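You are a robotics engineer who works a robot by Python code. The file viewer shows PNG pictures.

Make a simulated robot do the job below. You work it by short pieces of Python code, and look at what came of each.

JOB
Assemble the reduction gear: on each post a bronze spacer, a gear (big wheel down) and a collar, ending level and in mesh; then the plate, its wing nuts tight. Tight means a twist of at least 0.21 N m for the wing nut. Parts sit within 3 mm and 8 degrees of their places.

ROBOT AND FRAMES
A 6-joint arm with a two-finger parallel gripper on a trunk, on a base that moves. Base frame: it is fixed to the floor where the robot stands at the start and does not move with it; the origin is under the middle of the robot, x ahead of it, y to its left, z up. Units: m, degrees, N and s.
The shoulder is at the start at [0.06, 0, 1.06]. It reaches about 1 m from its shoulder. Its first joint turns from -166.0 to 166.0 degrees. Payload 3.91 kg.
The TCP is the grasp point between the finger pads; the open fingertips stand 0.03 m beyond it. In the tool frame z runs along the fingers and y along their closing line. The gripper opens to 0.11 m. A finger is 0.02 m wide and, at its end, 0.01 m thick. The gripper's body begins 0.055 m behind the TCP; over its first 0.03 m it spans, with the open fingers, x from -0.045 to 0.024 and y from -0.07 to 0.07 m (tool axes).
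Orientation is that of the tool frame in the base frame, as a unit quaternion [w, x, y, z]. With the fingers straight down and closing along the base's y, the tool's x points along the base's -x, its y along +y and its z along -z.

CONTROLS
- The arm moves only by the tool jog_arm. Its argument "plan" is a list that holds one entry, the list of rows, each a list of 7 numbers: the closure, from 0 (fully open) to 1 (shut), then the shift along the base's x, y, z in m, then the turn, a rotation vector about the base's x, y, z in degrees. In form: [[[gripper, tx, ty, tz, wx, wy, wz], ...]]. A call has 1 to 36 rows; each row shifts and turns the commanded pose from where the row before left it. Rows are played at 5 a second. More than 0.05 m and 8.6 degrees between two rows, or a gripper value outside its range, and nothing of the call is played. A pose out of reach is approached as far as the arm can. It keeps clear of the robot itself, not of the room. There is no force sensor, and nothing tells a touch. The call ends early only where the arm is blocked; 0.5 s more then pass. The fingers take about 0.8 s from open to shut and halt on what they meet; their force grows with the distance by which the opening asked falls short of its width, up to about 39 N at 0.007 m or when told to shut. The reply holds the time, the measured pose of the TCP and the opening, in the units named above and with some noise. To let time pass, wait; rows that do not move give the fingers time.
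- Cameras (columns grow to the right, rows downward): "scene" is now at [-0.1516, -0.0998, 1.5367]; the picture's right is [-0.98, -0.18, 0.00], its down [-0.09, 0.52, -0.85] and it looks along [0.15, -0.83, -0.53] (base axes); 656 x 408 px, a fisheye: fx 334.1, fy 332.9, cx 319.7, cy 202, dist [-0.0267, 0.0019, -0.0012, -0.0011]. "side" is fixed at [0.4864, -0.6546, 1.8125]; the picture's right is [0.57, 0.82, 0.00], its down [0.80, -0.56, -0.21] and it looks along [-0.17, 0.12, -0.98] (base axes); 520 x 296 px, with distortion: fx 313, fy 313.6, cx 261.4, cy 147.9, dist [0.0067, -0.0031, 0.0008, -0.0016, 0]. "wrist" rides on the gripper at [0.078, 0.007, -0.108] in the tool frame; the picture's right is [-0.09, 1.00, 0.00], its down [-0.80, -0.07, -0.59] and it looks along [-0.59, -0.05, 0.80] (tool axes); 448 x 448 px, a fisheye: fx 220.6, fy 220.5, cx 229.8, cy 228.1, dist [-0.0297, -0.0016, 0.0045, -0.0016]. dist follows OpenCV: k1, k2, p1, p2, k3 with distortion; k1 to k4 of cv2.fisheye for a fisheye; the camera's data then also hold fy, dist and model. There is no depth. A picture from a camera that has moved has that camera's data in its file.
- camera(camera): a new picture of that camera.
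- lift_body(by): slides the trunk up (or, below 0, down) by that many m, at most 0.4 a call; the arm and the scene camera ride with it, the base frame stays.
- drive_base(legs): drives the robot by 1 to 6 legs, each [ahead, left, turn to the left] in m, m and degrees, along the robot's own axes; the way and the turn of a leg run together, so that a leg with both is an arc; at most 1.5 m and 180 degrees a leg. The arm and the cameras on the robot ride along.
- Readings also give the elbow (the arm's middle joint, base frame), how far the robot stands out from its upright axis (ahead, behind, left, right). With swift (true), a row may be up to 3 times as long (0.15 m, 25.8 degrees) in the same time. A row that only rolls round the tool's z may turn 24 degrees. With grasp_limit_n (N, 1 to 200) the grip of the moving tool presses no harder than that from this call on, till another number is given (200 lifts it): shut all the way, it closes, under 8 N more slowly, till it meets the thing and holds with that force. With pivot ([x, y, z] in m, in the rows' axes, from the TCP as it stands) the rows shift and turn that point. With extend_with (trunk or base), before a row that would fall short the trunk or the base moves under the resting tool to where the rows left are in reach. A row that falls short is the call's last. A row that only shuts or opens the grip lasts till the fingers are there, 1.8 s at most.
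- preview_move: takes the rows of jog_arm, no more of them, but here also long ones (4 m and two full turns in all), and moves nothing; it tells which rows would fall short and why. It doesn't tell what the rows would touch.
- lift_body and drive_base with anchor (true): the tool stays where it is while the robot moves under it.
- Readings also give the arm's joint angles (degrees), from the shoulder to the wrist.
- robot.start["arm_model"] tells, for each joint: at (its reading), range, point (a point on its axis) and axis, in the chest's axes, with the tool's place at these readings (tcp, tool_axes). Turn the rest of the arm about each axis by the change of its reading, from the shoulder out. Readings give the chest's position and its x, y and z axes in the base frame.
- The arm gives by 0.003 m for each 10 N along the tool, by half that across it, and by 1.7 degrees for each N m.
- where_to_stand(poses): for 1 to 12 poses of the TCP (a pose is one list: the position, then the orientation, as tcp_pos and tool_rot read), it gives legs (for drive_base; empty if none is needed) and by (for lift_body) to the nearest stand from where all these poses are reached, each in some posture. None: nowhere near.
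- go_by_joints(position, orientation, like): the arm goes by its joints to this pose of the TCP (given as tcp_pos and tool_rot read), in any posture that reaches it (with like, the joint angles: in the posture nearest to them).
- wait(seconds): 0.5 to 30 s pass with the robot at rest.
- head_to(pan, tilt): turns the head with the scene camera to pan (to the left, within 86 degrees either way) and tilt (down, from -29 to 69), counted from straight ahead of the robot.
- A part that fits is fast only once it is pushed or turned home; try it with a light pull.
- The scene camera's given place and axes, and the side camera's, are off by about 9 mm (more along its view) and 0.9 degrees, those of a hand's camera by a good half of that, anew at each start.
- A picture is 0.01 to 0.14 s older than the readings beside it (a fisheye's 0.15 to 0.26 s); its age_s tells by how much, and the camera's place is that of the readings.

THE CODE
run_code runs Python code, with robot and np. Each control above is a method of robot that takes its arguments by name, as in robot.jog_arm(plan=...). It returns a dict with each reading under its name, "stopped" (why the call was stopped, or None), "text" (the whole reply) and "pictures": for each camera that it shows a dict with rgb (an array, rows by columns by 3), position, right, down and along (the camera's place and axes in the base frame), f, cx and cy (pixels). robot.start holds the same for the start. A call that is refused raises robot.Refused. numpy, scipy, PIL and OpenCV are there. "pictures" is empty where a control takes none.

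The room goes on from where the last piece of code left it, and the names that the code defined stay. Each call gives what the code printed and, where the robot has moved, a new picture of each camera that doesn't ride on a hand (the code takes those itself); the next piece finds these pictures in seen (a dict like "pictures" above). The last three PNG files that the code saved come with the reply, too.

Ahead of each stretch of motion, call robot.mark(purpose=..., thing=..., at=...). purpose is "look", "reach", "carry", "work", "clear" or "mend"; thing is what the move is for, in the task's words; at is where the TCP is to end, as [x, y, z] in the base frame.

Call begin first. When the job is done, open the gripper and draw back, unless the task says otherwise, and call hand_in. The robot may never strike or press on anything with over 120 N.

Request:
begin()

```text
The code runs in /workdir/runs/start0.
time: 0.0
tcp_pos: [0.3518, -0.2627, 1.1273]
tool_rot: [0.0, 0.0, 1.0, -0.001]
width: 0.1101
joint angles: [32.2, 14.3, 0.0, 93.3, 0.0, 72.5, -32.2]
elbow: [0.111, -0.0275, 1.4879]
trunk travel left (down, up): [-0.475, 0.065]
robot x, y, heading: [0.0005, 0.001, 0.2]
stands out: [0.439, 0.28, 0.28, 0.332]
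chest position: [0.0002, -0.001, 1.0597]
chest axes: [[1.0, 0.0, -0.0003], [0.0, 1.0, 0.0007], [0.0003, -0.0007, 1.0]]
head pan, tilt: [-79.7, 31.9]
at 0 s; pictures: scene, side
```

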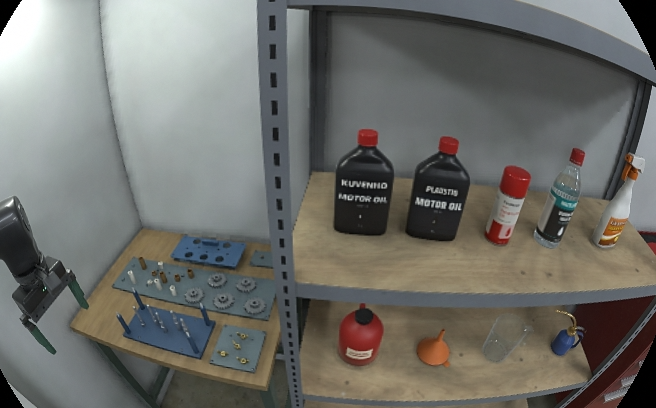

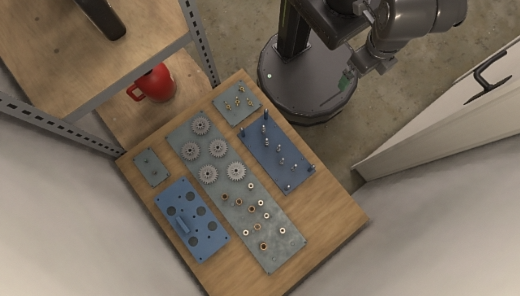

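```python
import cv2, json
from PIL import Image
print({k:(v if k not in ('pictures',) else list(v.keys())) for k,v in robot.start.items()})
for k,p in robot.start['pictures'].items():
    print(k,{a:b for a,b in p.items() if a!='rgb'})
def save(rgb,name,crop=None,s=3):
    if crop: rgb=rgb[crop[1]:crop[3],crop[0]:crop[2]]
    im=cv2.resize(rgb,None,fx=s,fy=s,interpolation=cv2.INTER_CUBIC)
    Image.fromarray(im).save(name)
P=robot.start['pictures']
save(P['side']['rgb'],'a.png',(100,50,380,296),5)
save(P['scene']['rgb'],'b.png',(60,215,300,408),6)
w=robot.camera(camera='wrist')
print(w['text'])
save(w['pictures']['wrist']['rgb'],'c.png',None,2)
```

```text
{'stopped': None, 'text': 'time: 0.0\ntcp_pos: [0.3518, -0.2627, 1.1273]\ntool_rot: [0.0, 0.0, 1.0, -0.001]\nwidth: 0.1101\njoint angles: [32.2, 14.3, 0.0, 93.3, 0.0, 72.5, -32.2]\nelbow: [0.111, -0.0275, 1.4879]\ntrunk travel left (down, up): [-0.475, 0.065]\nrobot x, y, heading: [0.0005, 0.001, 0.2]\nstands out: [0.439, 0.28, 0.28, 0.332]\nchest position: [0.0002, -0.001, 1.0597]\nchest axes: [[1.0, 0.0, -0.0003], [0.0, 1.0, 0.0007], [0.0003, -0.0007, 1.0]]\nhead pan, tilt: [-79.7, 31.9]', 'time': 0.0, 'tcp_pos': [0.3518, -0.2627, 1.1273], 'tool_rot': [0.0, 0.0, 1.0, -0.001], 'width': 0.1101, 'joint angles': [32.2, 14.3, 0.0, 93.3, 0.0, 72.5, -32.2], 'elbow': [0.111, -0.0275, 1.4879], 'trunk travel left (down, up)': [-0.475, 0.065], 'robot x, y, heading': [0.0005, 0.001, 0.2], 'stands out': [0.439, 0.28, 0.28, 0.332], 'chest position': [0.0002, -0.001, 1.0597], 'chest axes': [[1.0, 0.0, -0.0003], [0.0, 1.0, 0.0007], [0.0003, -0.0007, 1.0]], 'head pan, tilt': [-79.7, 31.9], 'pictures': ['scene', 'wrist', 'side'], 'arm_model': {'at': [32.23, 14.28, 0.0, 93.26, 0.0, 72.46, -32.23], 'range': [[-164.0, 164.0], [-84.0, 118.0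], [0.0, 0.0], [2.0, 152.0], [-164.0, 164.0], [-115.0, 115.0], [-172.0, 172.0]], 'point': [[0.0597, 0.0006, -0.1799], [0.0597, 0.0007, 0.0001], [0.0866, -0.0162, 0.1252], [0.1083, -0.0298, 0.4292], [0.1885, -0.0804, 0.3469], [0.3512, -0.26, 0.2732], [0.3512, -0.26, 0.2032]], 'axis': [[0.0003, -0.0007, -1.0], [0.5334, 0.8459, -0.0004], [0.0, 0.0, 0.0], [0.5334, 0.8459, -0.0004], [0.8066, -0.5087, -0.3009], [0.5333, 0.8459, -0.0004], [0.0002, -0.0006, -1.0]], 'slides': [False, False, False, False, False, False, False], 'tcp': [0.3513, -0.2601, 0.0682], 'tool_axes': [[-1.0, 0.0001, -0.0002], [0.0001, 1.0, -0.0006], [0.0002, -0.0006, -1.0]]}}
scene {'position': array([-0.1516, -0.0998,  1.5367]), 'right': array([-9.839e-01, -1.788e-01,  2.000e-04]), 'down': array([-0.0948,  0.5207, -0.8485]), 'along': array([ 0.1516, -0.8348, -0.5293]), 'f': 334.1, 'cx': 319.7, 'cy': 202.0, 'fy': 332.9, 'dist': array([-0.0267,  0.0019, -0.0012, -0.0011]), 'model': 'fisheye', 'age_s': 0.237}
wrist {'position': array([ 0.2737, -0.2546,  1.2352]), 'right': array([0.0884, 0.9961, 0.0012]), 'down': array([ 0.8017, -0.0719,  0.5933]), 'along': array([ 0.591 , -0.0516, -0.805 ]), 'f': 220.6, 'cx': 229.8, 'cy': 228.1, 'fy': 220.5, 'dist': array([-0.0297, -0.0016,  0.0045, -0.0016]), 'model': 'fisheye', 'age_s': 0.214}
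side {'position': array([ 0.4864, -0.6546,  1.8125]), 'right': array([0.5704, 0.8213, 0.    ]), 'down': array([ 0.8034, -0.5579, -0.2081]), 'along': array([-0.171 ,  0.1187, -0.9781]), 'f': 313.0, 'cx': 261.4, 'cy': 147.9, 'fy': 313.6, 'dist': array([ 0.0067, -0.0031,  0.0008, -0.0016,  0.    ]), 'model': 'radial', 'age_s': 0.086}
taken
at 0 s; pictures: a.png, b.png, c.png
```

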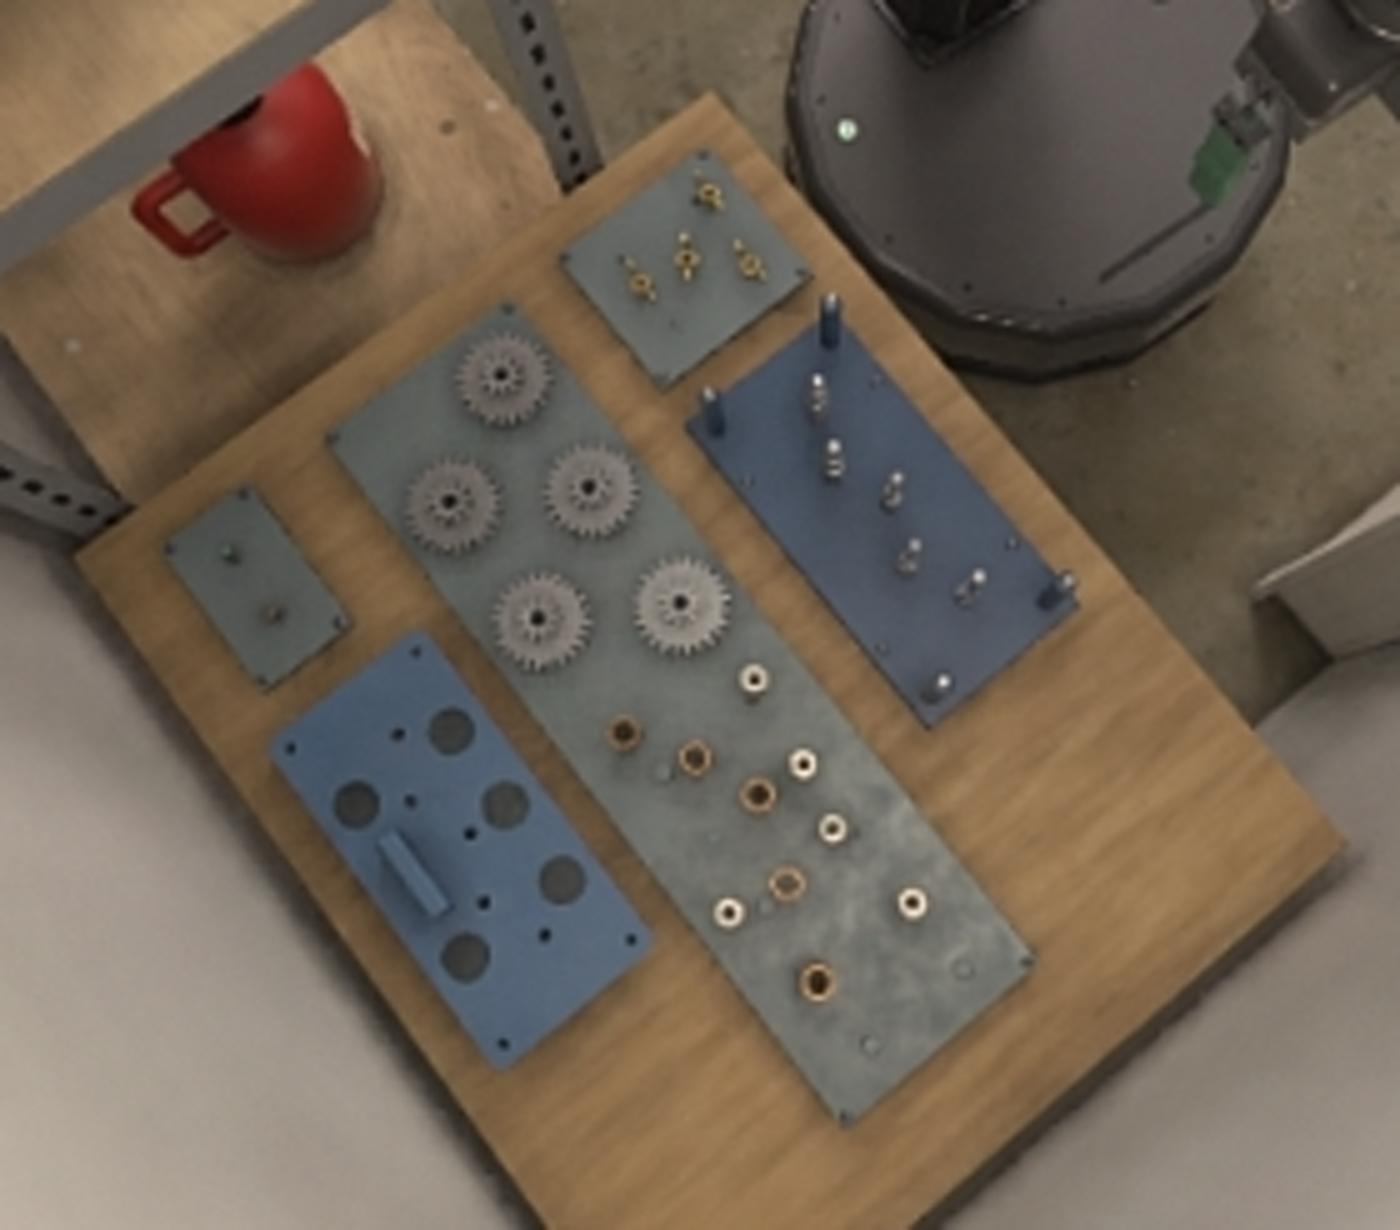

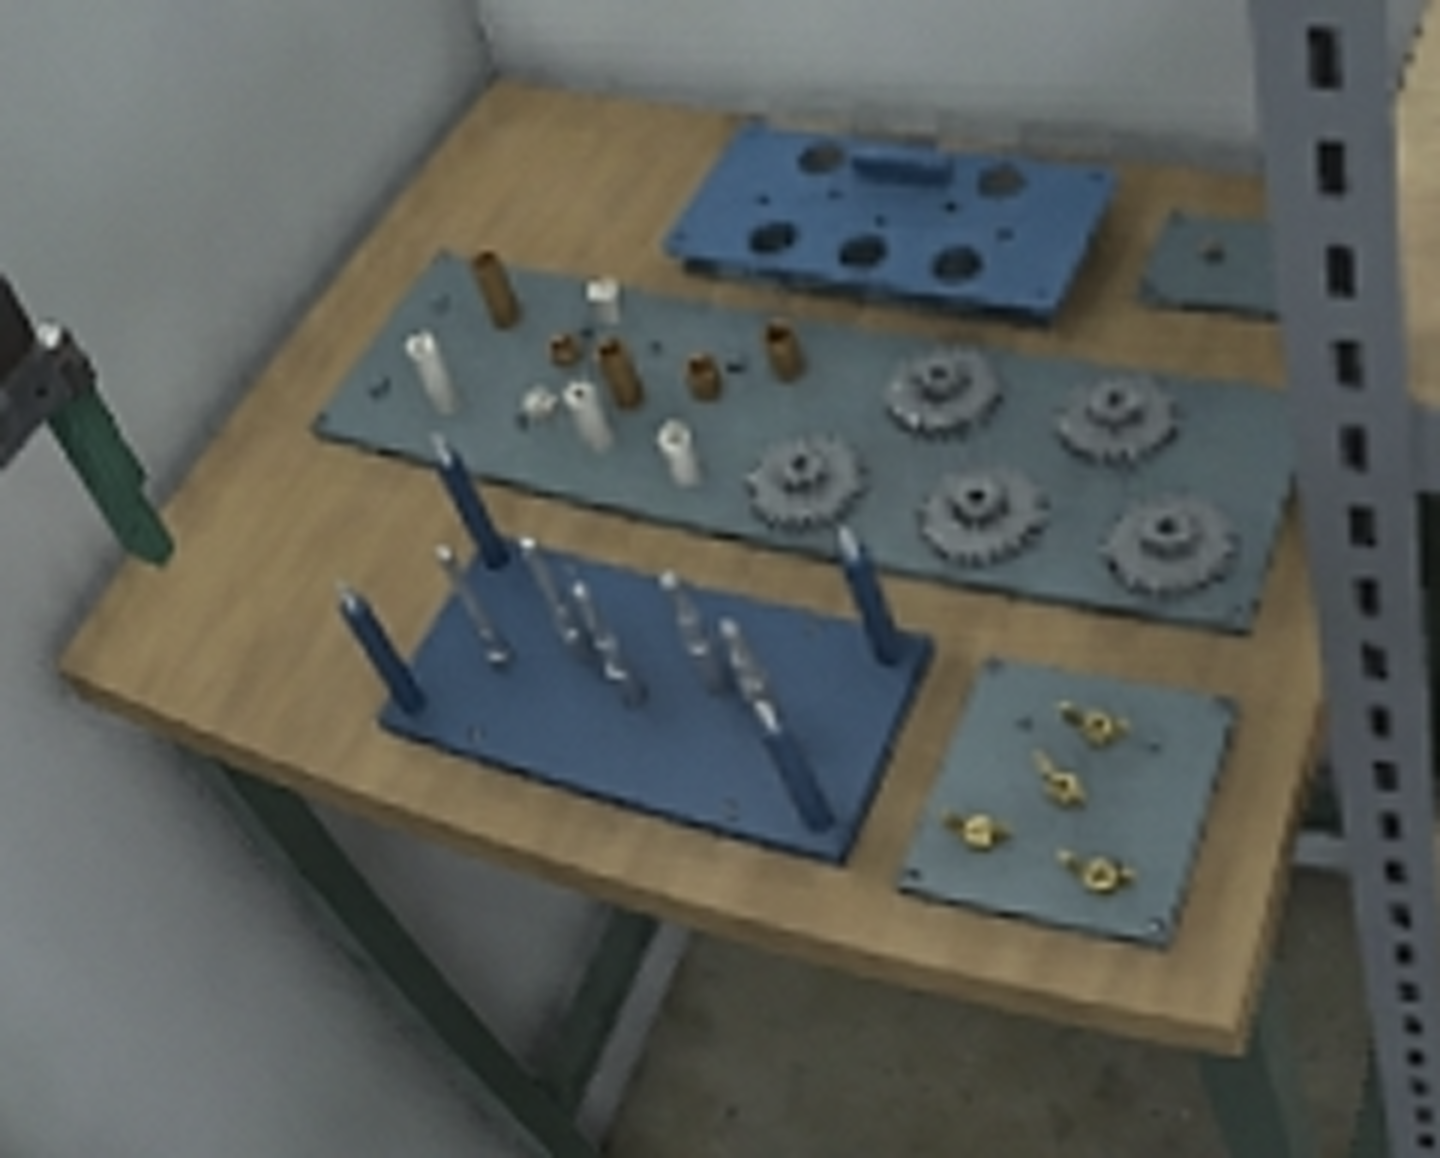

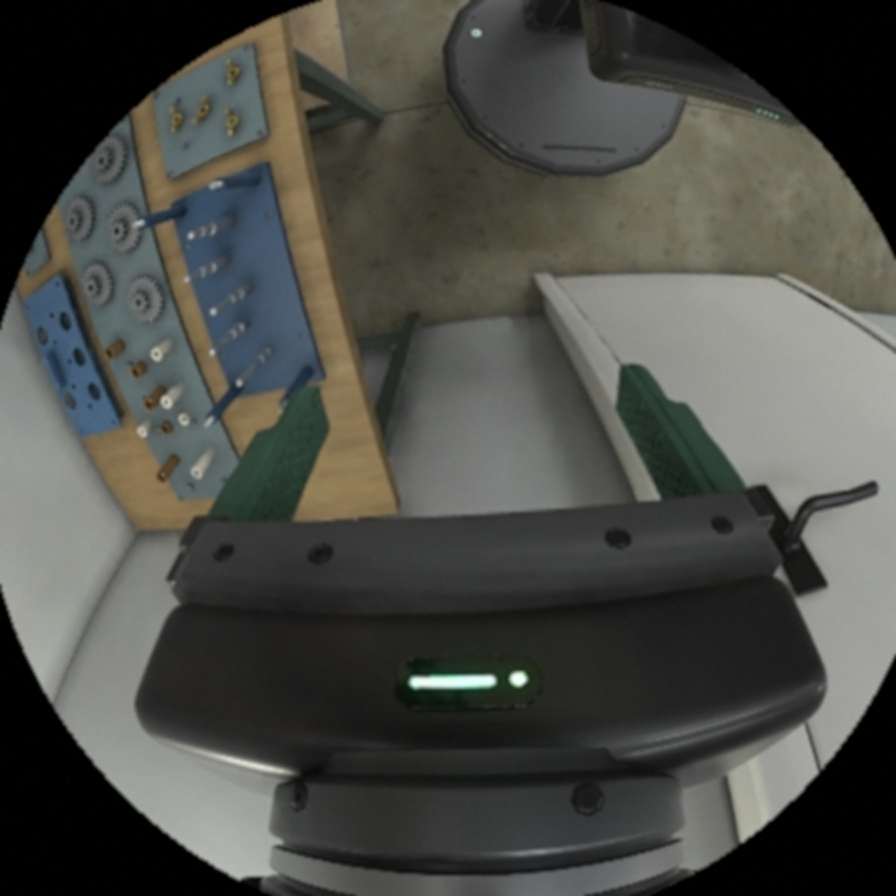

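```python
from scipy.spatial.transform import Rotation as Rot
from scipy.optimize import least_squares
import time
np.set_printoptions(precision=4,suppress=True,linewidth=160)
def Kmat(p): return np.array([[p['f'],0,p['cx']],[0,p['fy'],p['cy']],[0,0,1.]])
def Rcam(p): 
    M=np.array([p['right'],p['down'],p['along']]).T
    u,s,vt=np.linalg.svd(M); return u@vt
def unproj_c(p,uv):
    uv=np.atleast_2d(np.array(uv,float))
    if p['model']=='fisheye':
        x=(uv[:,0]-p['cx'])/p['f']; y=(uv[:,1]-p['cy'])/p['fy']
        td=np.hypot(x,y); t=td.copy(); k=p['dist']
        for _ in range(20):
            t=td/(1+k[0]*t**2+k[1]*t**4+k[2]*t**6+k[3]*t**8)
        s=np.sin(t)/np.maximum(td,1e-12)
        return np.stack([x*s,y*s,np.cos(t)],1)
    n=cv2.undistortPoints(uv.reshape(-1,1,2),Kmat(p),np.array(p['dist'])).reshape(-1,2)
    d=np.c_[n,np.ones(len(n))]; return d/np.linalg.norm(d,axis=1)[:,None]
def rays(p,uv): return unproj_c(p,uv)@Rcam(p).T
def proj_c(p,c):
    if p['model']=='fisheye':
        r=np.hypot(c[:,0],c[:,1]); t=np.arctan2(r,c[:,2]); k=p['dist']
        td=t*(1+k[0]*t**2+k[1]*t**4+k[2]*t**6+k[3]*t**8)
        s=td/np.maximum(r,1e-12)
        return np.stack([p['cx']+p['f']*c[:,0]*s,p['cy']+p['fy']*c[:,1]*s],1)
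    x=c[:,0]/c[:,2]; y=c[:,1]/c[:,2]; k1,k2,p1,p2,k3=p['dist']; r2=x*x+y*y
    rad=1+k1*r2+k2*r2**2+k3*r2**3
    xd=x*rad+2*p1*x*y+p2*(r2+2*x*x); yd=y*rad+p1*(r2+2*y*y)+2*p2*x*y
    return np.stack([p['cx']+p['f']*xd,p['cy']+p['fy']*yd],1)
def proj(p,X):
    X=np.atleast_2d(np.array(X,float)); return proj_c(p,(X-p['position'])@Rcam(p))
def onz(p,uv,z):
    d=rays(p,uv); t=(z-p['position'][2])/d[:,2]; return p['position']+d*t[:,None]
def tri(obs):
    A=np.zeros((3,3)); b=np.zeros(3)
    for p,uv in obs:
        d=rays(p,uv)[0]; M=np.eye(3)-np.outer(d,d); A+=M; b+=M@p['position']
    X=np.linalg.solve(A,b)
    return X,[proj(p,X)[0]-np.array(uv) for p,uv in obs]
def avg(cam,n=8):
    ps=[robot.camera(camera=cam)['pictures'][cam] for _ in range(n)]
    p=dict(ps[-1]); p['rgb']=np.mean([q['rgb'].astype(np.float32) for q in ps],0)
    for k in ('position','right','down','along'): p[k]=np.mean([q[k] for q in ps],0)
    return p
def save(rgb,name,crop=None,s=3,gain=1):
    if crop: rgb=rgb[crop[1]:crop[3],crop[0]:crop[2]]
    im=cv2.resize(rgb.astype(np.float32),None,fx=s,fy=s,interpolation=cv2.INTER_CUBIC)
    Image.fromarray(np.clip(im*gain,0,255).astype(np.uint8)).save(name)
t0=time.time()
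S0=avg('side',12); C0=avg('scene',12); W0=avg('wrist',12)
print(time.time()-t0, robot.camera(camera='side')['text'])
def zs(u,v,x0,y0,s): return ((u+.5)/s-.5+x0,(v+.5)/s-.5+y0)
a=lambda u,v: zs(u,v,100,50,5); b=lambda u,v: zs(u,v,60,215,6); c=lambda u,v: zs(u,v,0,0,2)
pts={'tab1':(a(712,92),b(1243,1030)),'tab2':(a(1346,845),b(60,668)),
'baseA':(a(1080,603),b(380,718)),'baseB':(a(688,425),b(933,637)),
'g1':(a(500,375),b(1167,527)),'g2':(a(589,487),b(978,496)),'g3':(a(680,603),b(800,464)),'g4':(a(450,501),b(1118,398)),'g5':(a(538,618),b(938,373)),
'p1':(a(818,381),b(729,627)),'p2':(a(833,446),b(669,579)),'p3':(a(897,477),b(580,590)),'p4':(a(914,545),b(528,543)),'p5':(a(979,577),b(444,553)),
'tray1':(a(1035,963),b(315,431)),'tray2':(a(846,1128),b(443,252)),'nt':(a(665,388),b(990,657)),
'plate1':(a(655,940),b(665,246)),'plate2':(a(500,1070),b(750,124)),'plate3':(a(268,745),b(1116,172))}
for k,(u,v) in pts.items():
    X,e=tri([(S0,u),(C0,v)]); print(k,X,np.round(e,1).ravel())
save(C0['rgb'],'a.png',(105,275,225,365),12,1.3)
save(W0['rgb'],'b.png',(0,10,180,270),6,1.2)
save(S0['rgb'],'c.png',(225,95,325,205),12,1.2)
```

```text
17.303282737731934 taken
tab1 [ 0.0358 -0.426   0.8009] [-0.5 -0.1 -0.6  0.3]
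tab2 [ 0.6855 -0.3887  0.8141] [-0.8 -0.  -0.6  0.1]
baseA [ 0.4696 -0.4365  0.8235] [-0.9 -0.  -0.9  0.3]
baseB [ 0.2281 -0.5759  0.8166] [-1.  -0.2 -1.   0.5]
g1 [ 0.1358 -0.6575  0.8321] [-0.5 -0.1 -0.5  0.3]
g2 [ 0.2309 -0.6514  0.8341] [-0.8 -0.2 -0.7  0.4]
g3 [ 0.3265 -0.6452  0.8362] [-0.8 -0.1 -0.7  0.4]
g4 [ 0.1873 -0.7297  0.8343] [-1.1 -0.3 -1.   0.6]
g5 [ 0.2834 -0.7235  0.836 ] [-0.8 -0.2 -0.7  0.4]
p1 [ 0.2723 -0.5015  0.8984] [-0.6 -0.1 -0.6  0.3]
p2 [ 0.311  -0.5171  0.8988] [-0.5 -0.1 -0.5  0.2]
p3 [ 0.3483 -0.4971  0.8997] [-0.7 -0.1 -0.7  0.3]
p4 [ 0.3875 -0.5128  0.8998] [-0.7 -0.1 -0.7  0.3]
p5 [ 0.425  -0.4927  0.9006] [-0.8 -0.  -0.7  0.3]
tray1 [ 0.6302 -0.5903  0.8208] [-0.9 -0.1 -0.7  0.2]
tray2 [ 0.6391 -0.7403  0.8249] [-1.8 -0.2 -1.3  0.5]
nt [ 0.1982 -0.5739  0.8147] [-0.9 -0.2 -0.9  0.5]
plate1 [ 0.4851 -0.7724  0.8372] [-1.7 -0.3 -1.3  0.6]
plate2 [ 0.4935 -0.8894  0.8346] [-2.2 -0.3 -1.5  0.8]
plate3 [ 0.2527 -0.9039  0.8304] [-1.1 -0.2 -0.8  0.5]
at 0 s; pictures: a.png, b.png, c.png
```

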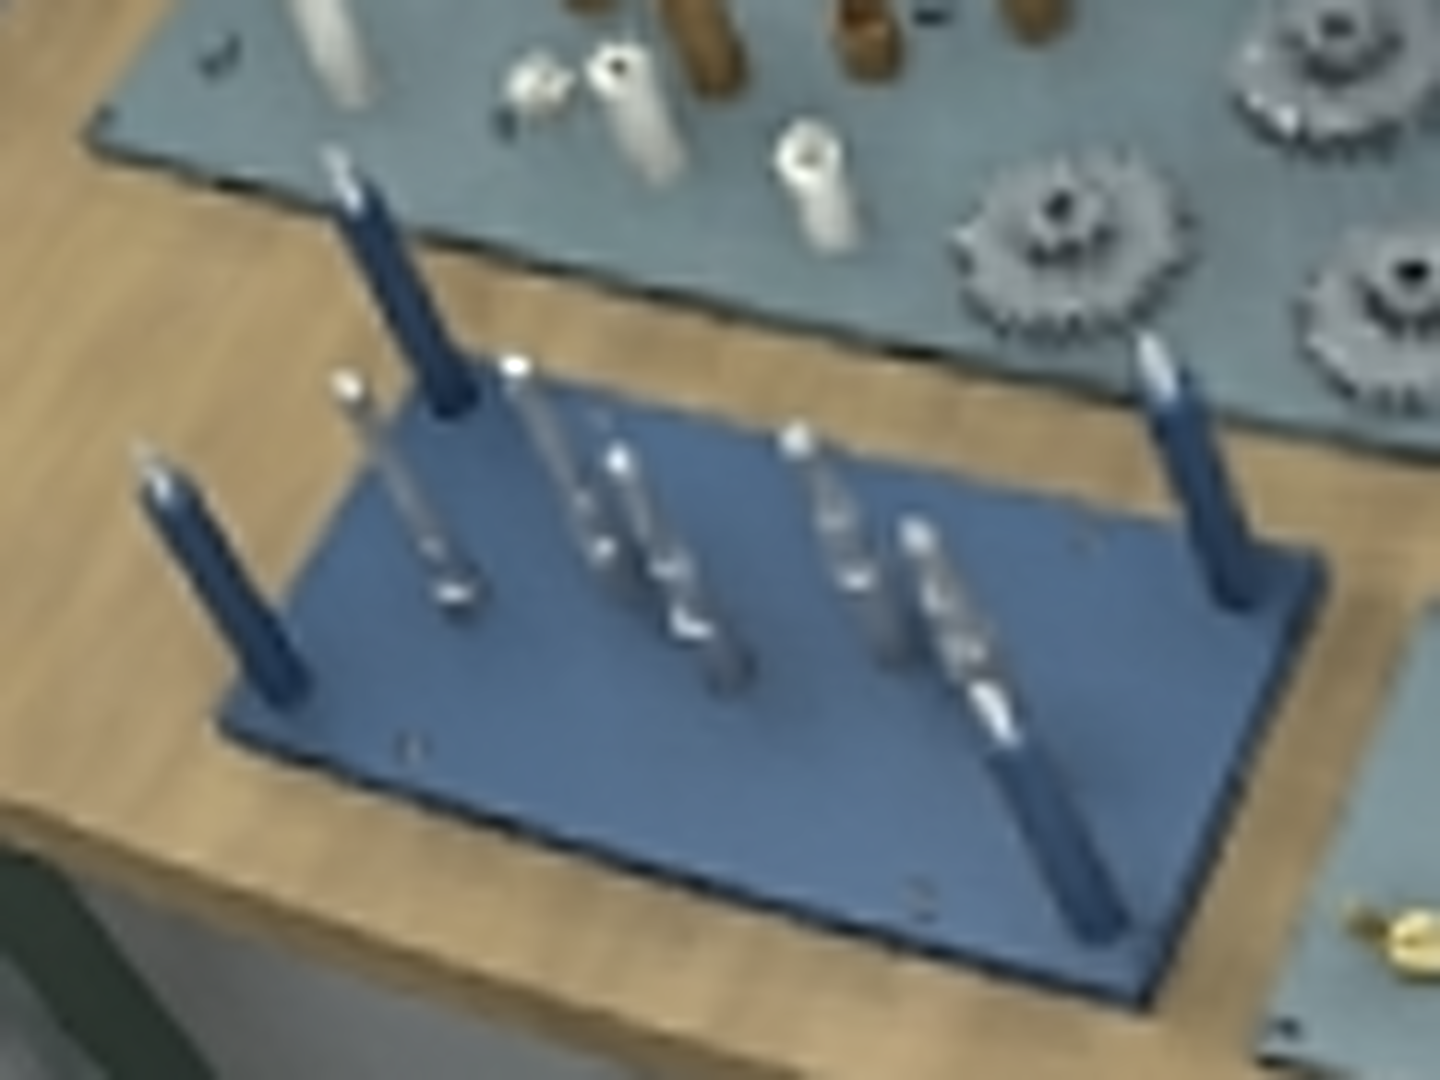

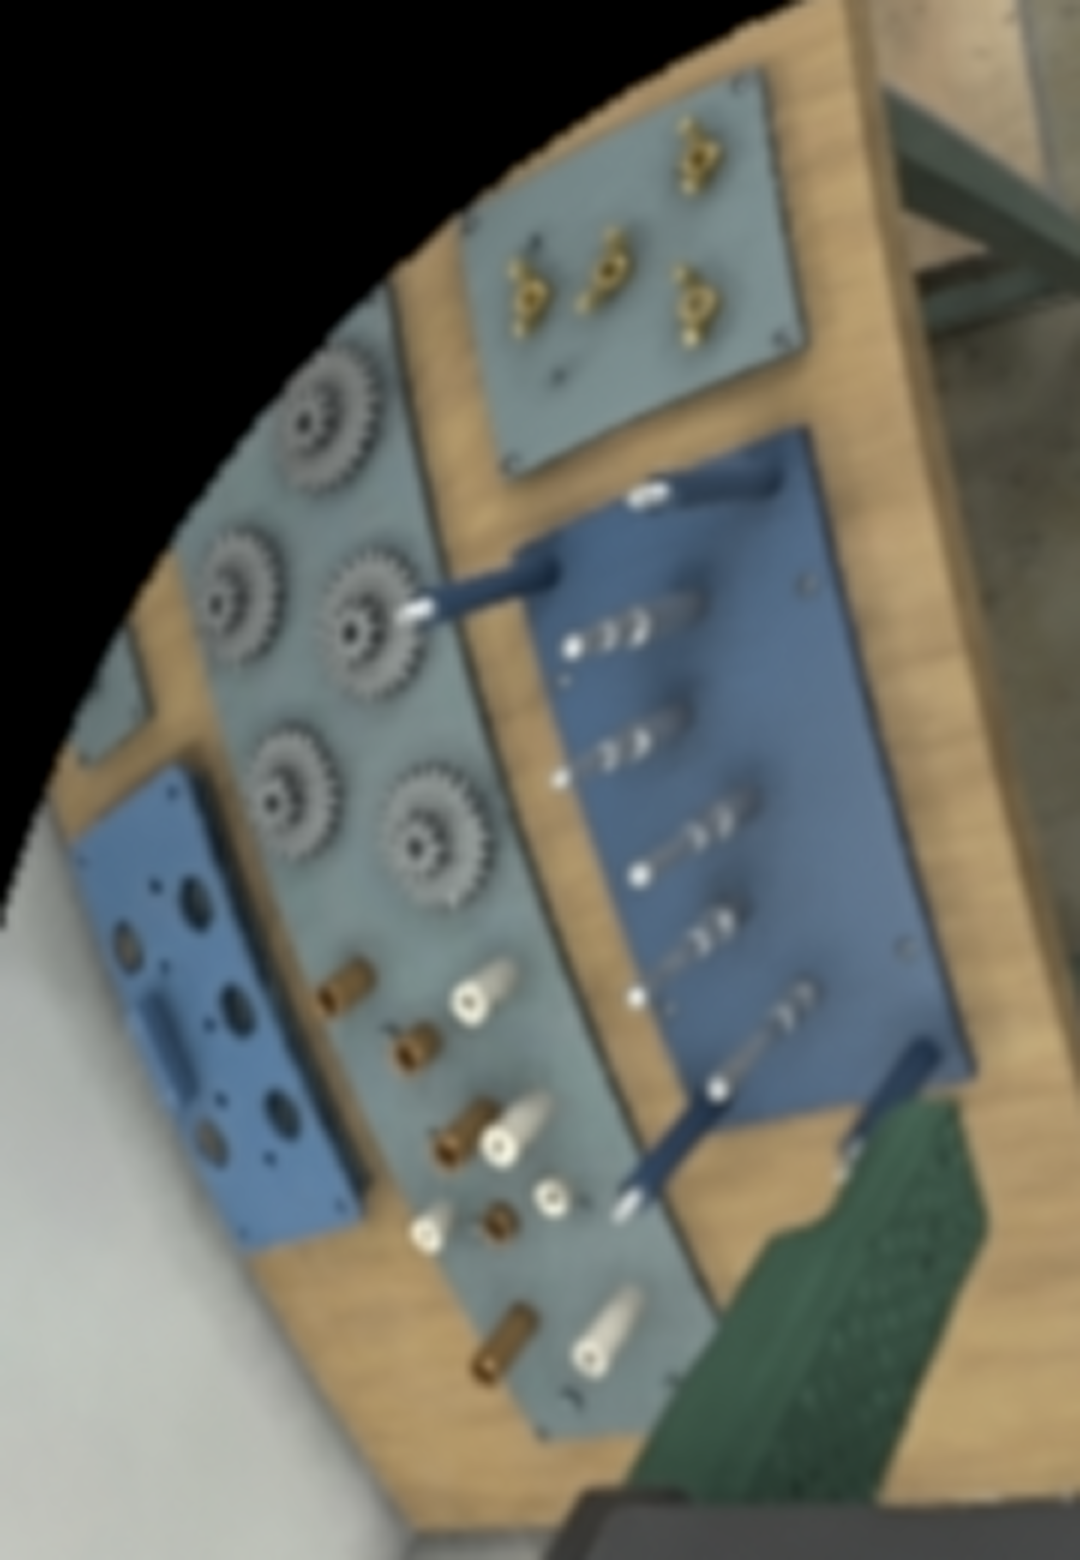

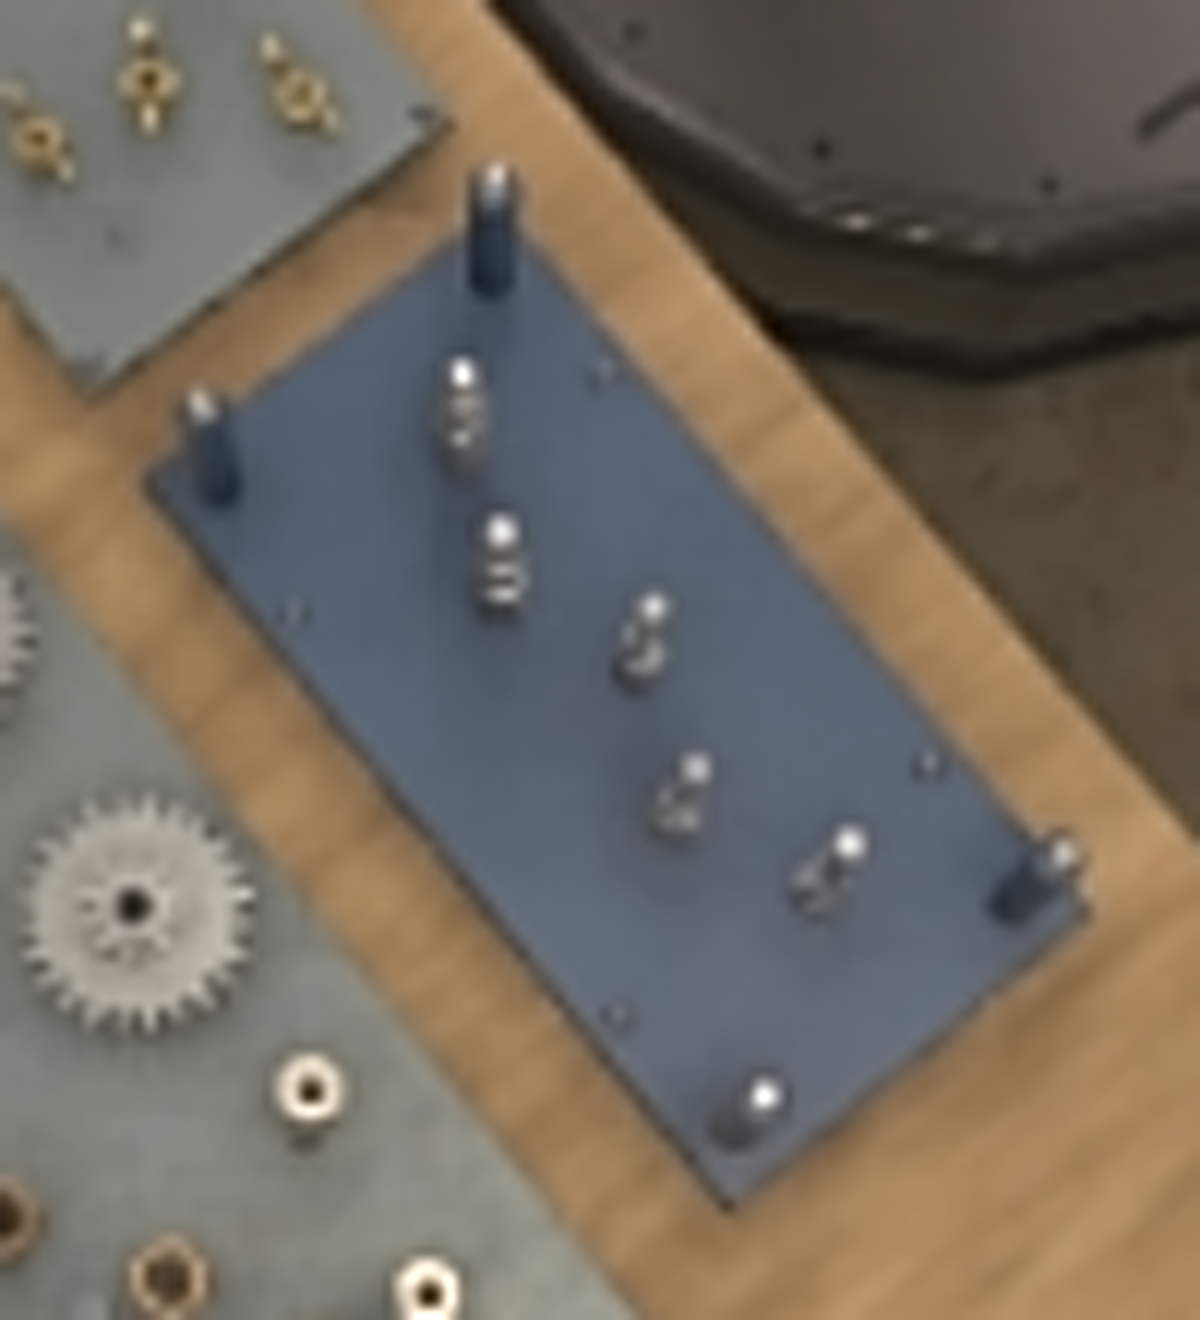

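```python
save(S0['rgb'],'a.png',None,3,1.2)
save(W0['rgb'],'b.png',(130,0,448,280),4,1.3)
print('door floor corner',onz(S0,[(351.5,168)],0.0),onz(W0,[(268,137)],0.0), onz(W0,[(390,137)],0.0))
print(tri([(S0,(351.5,168)),(W0,(268,137))]))
print('legs',onz(W0,[(191,59),(208,157)],0.0))
def qdown(yaw):
    # yaw: turn about base z from the start orientation (camera on the -x side)
    r=Rot.from_euler('z',yaw,degrees=True)*Rot.from_quat([0,1,0,0]); q=r.as_quat(); return [q[3],q[0],q[1],q[2]]
for yaw in (-90,):
    poses=[[0.37,-0.875,0.875]+qdown(yaw),[0.37,-0.875,1.0]+qdown(yaw),[0.56,-0.71,0.87]+qdown(yaw),[0.09,-0.46,0.85]+qdown(yaw),[0.35,-0.5,1.0]+qdown(yaw)]
    print(robot.where_to_stand(poses=poses)['text'])
```

```text
door floor corner [[ 0.5683 -0.0703  0.    ]] [[ 0.5621 -0.0619  0.    ]] [[0.517  0.8091 0.    ]]
(array([ 0.5709, -0.0564, -0.0406]), [array([0.1886, 0.0134]), array([-0.1433, -0.1171])])
legs [[ 0.0649 -0.4388  0.    ]
 [ 0.6574 -0.4145  0.    ]]
legs: [[0.3, -0.225, 0.0]]
by: 0.0
at 0 s; pictures: scene, side, a.png, b.png
```

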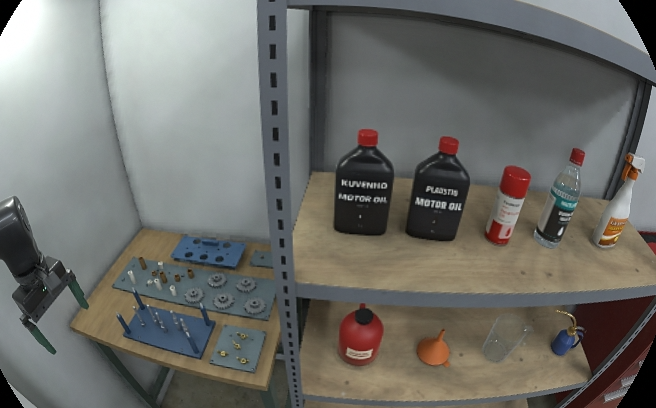

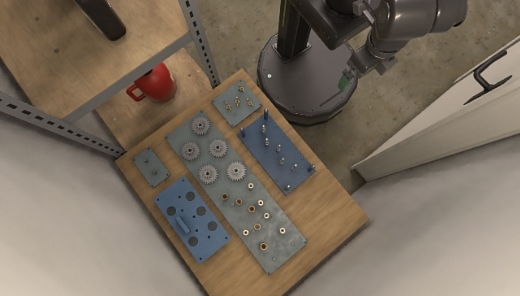

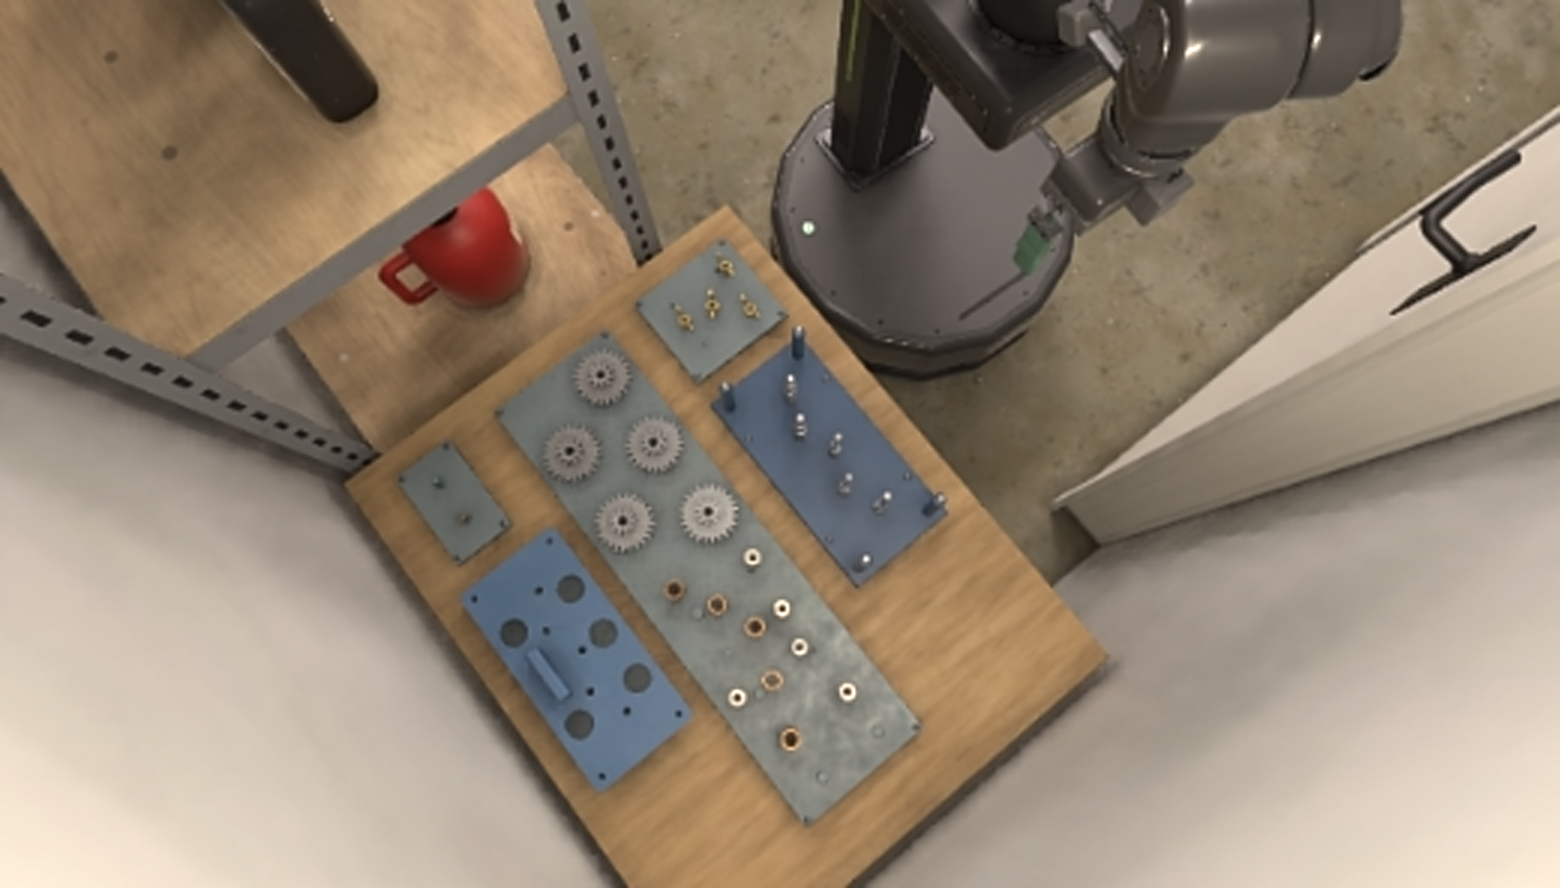

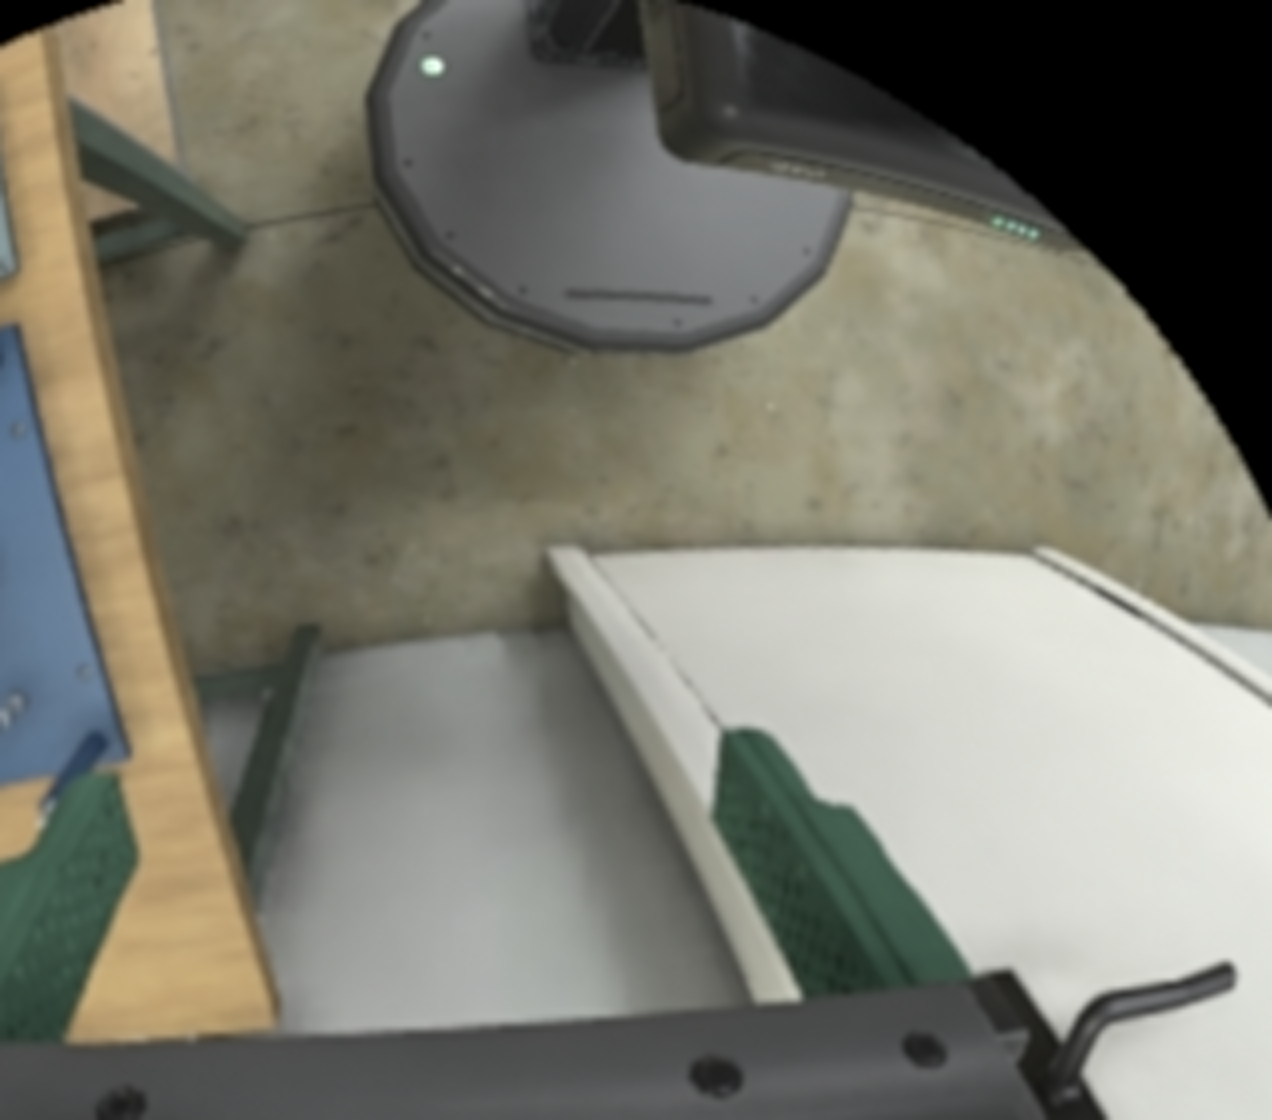

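```python
print('chest',tri([(S0,(333,48)),(W0,(296,39))]))
print('handle',tri([(S0,(1520/3,157/3)),(W0,(438,244))]))
print('shelf post',tri([(S0,(578/3,98/3)),(C0,(281,290))]))
w6=lambda u,v: zs(u,v,0,10,6)
parts={'sp_a':(a(623,733),b(778,331),w6(330,998)),'sp_b':(a(695,758),b(703,364),w6(408,1053)),'sp_c':(a(758,795),b(611,349),w6(447,1150)),'sp_d':(a(787,884),b(563,344),w6(497,1223)),'sp_e':(a(817,982),b(486,261),w6(487,1365)),
'co_a':(a(754,679),b(674,438),w6(468,1002)),'co_b':(a(803,764),b(579,395),w6(500,1145)),'co_c':(a(832,828),b(538,400),w6(551,1197)),'co_d':(a(729,912),b(601,291),w6(427,1235)),'co_e':(a(912,902),b(420,346),w6(590,1357)),
'p1':(a(818,381),b(729,627),w6(572,647)),'p5':(a(979,577),b(444,553),w6(717,1088)),
'stA':(a(831,300),b(760,705),w6(630,497)),'stB':(a(708,392),b(843,528),w6(400,614)),'stC':(a(944,682),b(436,436),w6(617,1217)),'stD':(a(1068,579),b(342,585),w6(840,1175))}
for k,(u,v,w) in parts.items():
    X,e=tri([(S0,u),(C0,v),(W0,w)]); print(k,X,np.round(e,1).ravel())
```

```text
chest (array([ 0.1679, -0.1279,  0.8232]), [array([0.7337, 0.5595]), array([-0.6183, -1.4714])])
handle (array([0.5133, 0.158 , 1.0171]), [array([ 0.1368, -0.2484]), array([-0.2663,  0.0229])])
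shelf post (array([-0.0022, -0.5301,  1.057 ]), [array([2.6146, 1.0005]), array([ 2.8872, -2.1023])])
sp_a [ 0.3742 -0.7179  0.8336] [-0.3 -0.1  0.2  4.  -3.3  3.2]
sp_b [ 0.4111 -0.6907  0.8248] [-0.5 -0.1 -0.1  4.  -3.3  3.1]
sp_c [ 0.4526 -0.6708  0.8437] [-0.5 -0.2  0.1  3.9 -3.1  3.4]
sp_d [ 0.5059 -0.6871  0.8174] [-0.7 -0.2  0.2  4.  -2.9  3.5]
sp_e [ 0.5613 -0.704   0.8503] [-0.9 -0.  -0.   4.1 -2.7  3.4]
co_a [ 0.3928 -0.6324  0.835 ] [-0.3 -0.2  0.1  3.4 -3.   2.9]
co_b [ 0.4536 -0.6373  0.8435] [-0.3 -0.1  0.1  3.4 -3.   2.8]
co_c [ 0.4948 -0.6442  0.8197] [-0.3 -0.2  0.3  3.7 -3.   3.2]
co_d [ 0.4997 -0.7253  0.8268] [-0.6 -0.   0.   3.6 -2.6  2.9]
co_e [ 0.5566 -0.6308  0.8547] [-0.5 -0.1  0.1  3.7 -2.7  3.1]
p1 [ 0.2718 -0.498   0.8902] [ 0.2 -0.1 -0.1  3.4 -4.6  2.4]
p5 [ 0.4249 -0.4892  0.8914] [-0.1 -0.3 -0.1  3.4 -3.9  3. ]
stA [ 0.2353 -0.4622  0.8977] [ 0.4 -0.4  0.3  2.9 -4.4  2.8]
stB [ 0.2405 -0.558   0.8973] [ 0.1 -0.3  0.3  3.8 -4.5  3.3]
stC [ 0.4636 -0.5445  0.8998] [-0.4 -0.1 -0.1  3.8 -3.7  3.2]
stD [ 0.4564 -0.4485  0.9015] [-0.1 -0.3 -0.2  3.2 -3.9  2.8]
at 0 s; pictures: none, as the robot has not moved
```

```python
ps=[robot.camera(camera='wrist') for _ in range(6)]
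print(ps[0].keys())
for r in ps: q=r['pictures']['wrist']; print(q['position'],q['along'],q['age_s'])
robot.mark(purpose='reach',thing='shortest bronze spacer',at=[0.39,-0.55,1.127])
r=robot.drive_base(legs=[[0.245,-0.085,-30]])
print(r['text'])
W1=avg('wrist',8)
save(W1['rgb'],'a.png',None,3,1.1)
```

```text
dict_keys(['stopped', 'text', 'taken', 'pictures'])
[ 0.2737 -0.2546  1.2352] [ 0.591  -0.0516 -0.805 ] 0.214
[ 0.2737 -0.2546  1.2352] [ 0.591  -0.0516 -0.805 ] 0.214
[ 0.2737 -0.2546  1.2352] [ 0.591  -0.0516 -0.805 ] 0.214
[ 0.2737 -0.2546  1.2352] [ 0.591  -0.0516 -0.805 ] 0.214
[ 0.2737 -0.2546  1.2352] [ 0.591  -0.0516 -0.805 ] 0.214
[ 0.2737 -0.2546  1.2352] [ 0.591  -0.0516 -0.805 ] 0.214
time: 2.2
tcp_pos: [0.3846, -0.5469, 1.1279]
tool_rot: [-0.001, 0.258, 0.966, 0.001]
width: 0.1101
joint angles: [32.2, 14.3, 0.0, 93.3, 0.0, 72.5, -32.2]
elbow: [0.2878, -0.2259, 1.4888]
trunk travel left (down, up): [-0.475, 0.065]
robot x, y, heading: [0.2124, -0.1454, -29.8]
stands out: [0.439, 0.28, 0.28, 0.332]
chest position: [0.2091, -0.1459, 1.0598]
chest axes: [[0.8669, -0.4984, -0.0005], [0.4984, 0.8669, 0.0007], [0.0, -0.0008, 1.0]]
head pan, tilt: [-79.7, 31.9]
at 2 s; pictures: scene, side, a.png
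```

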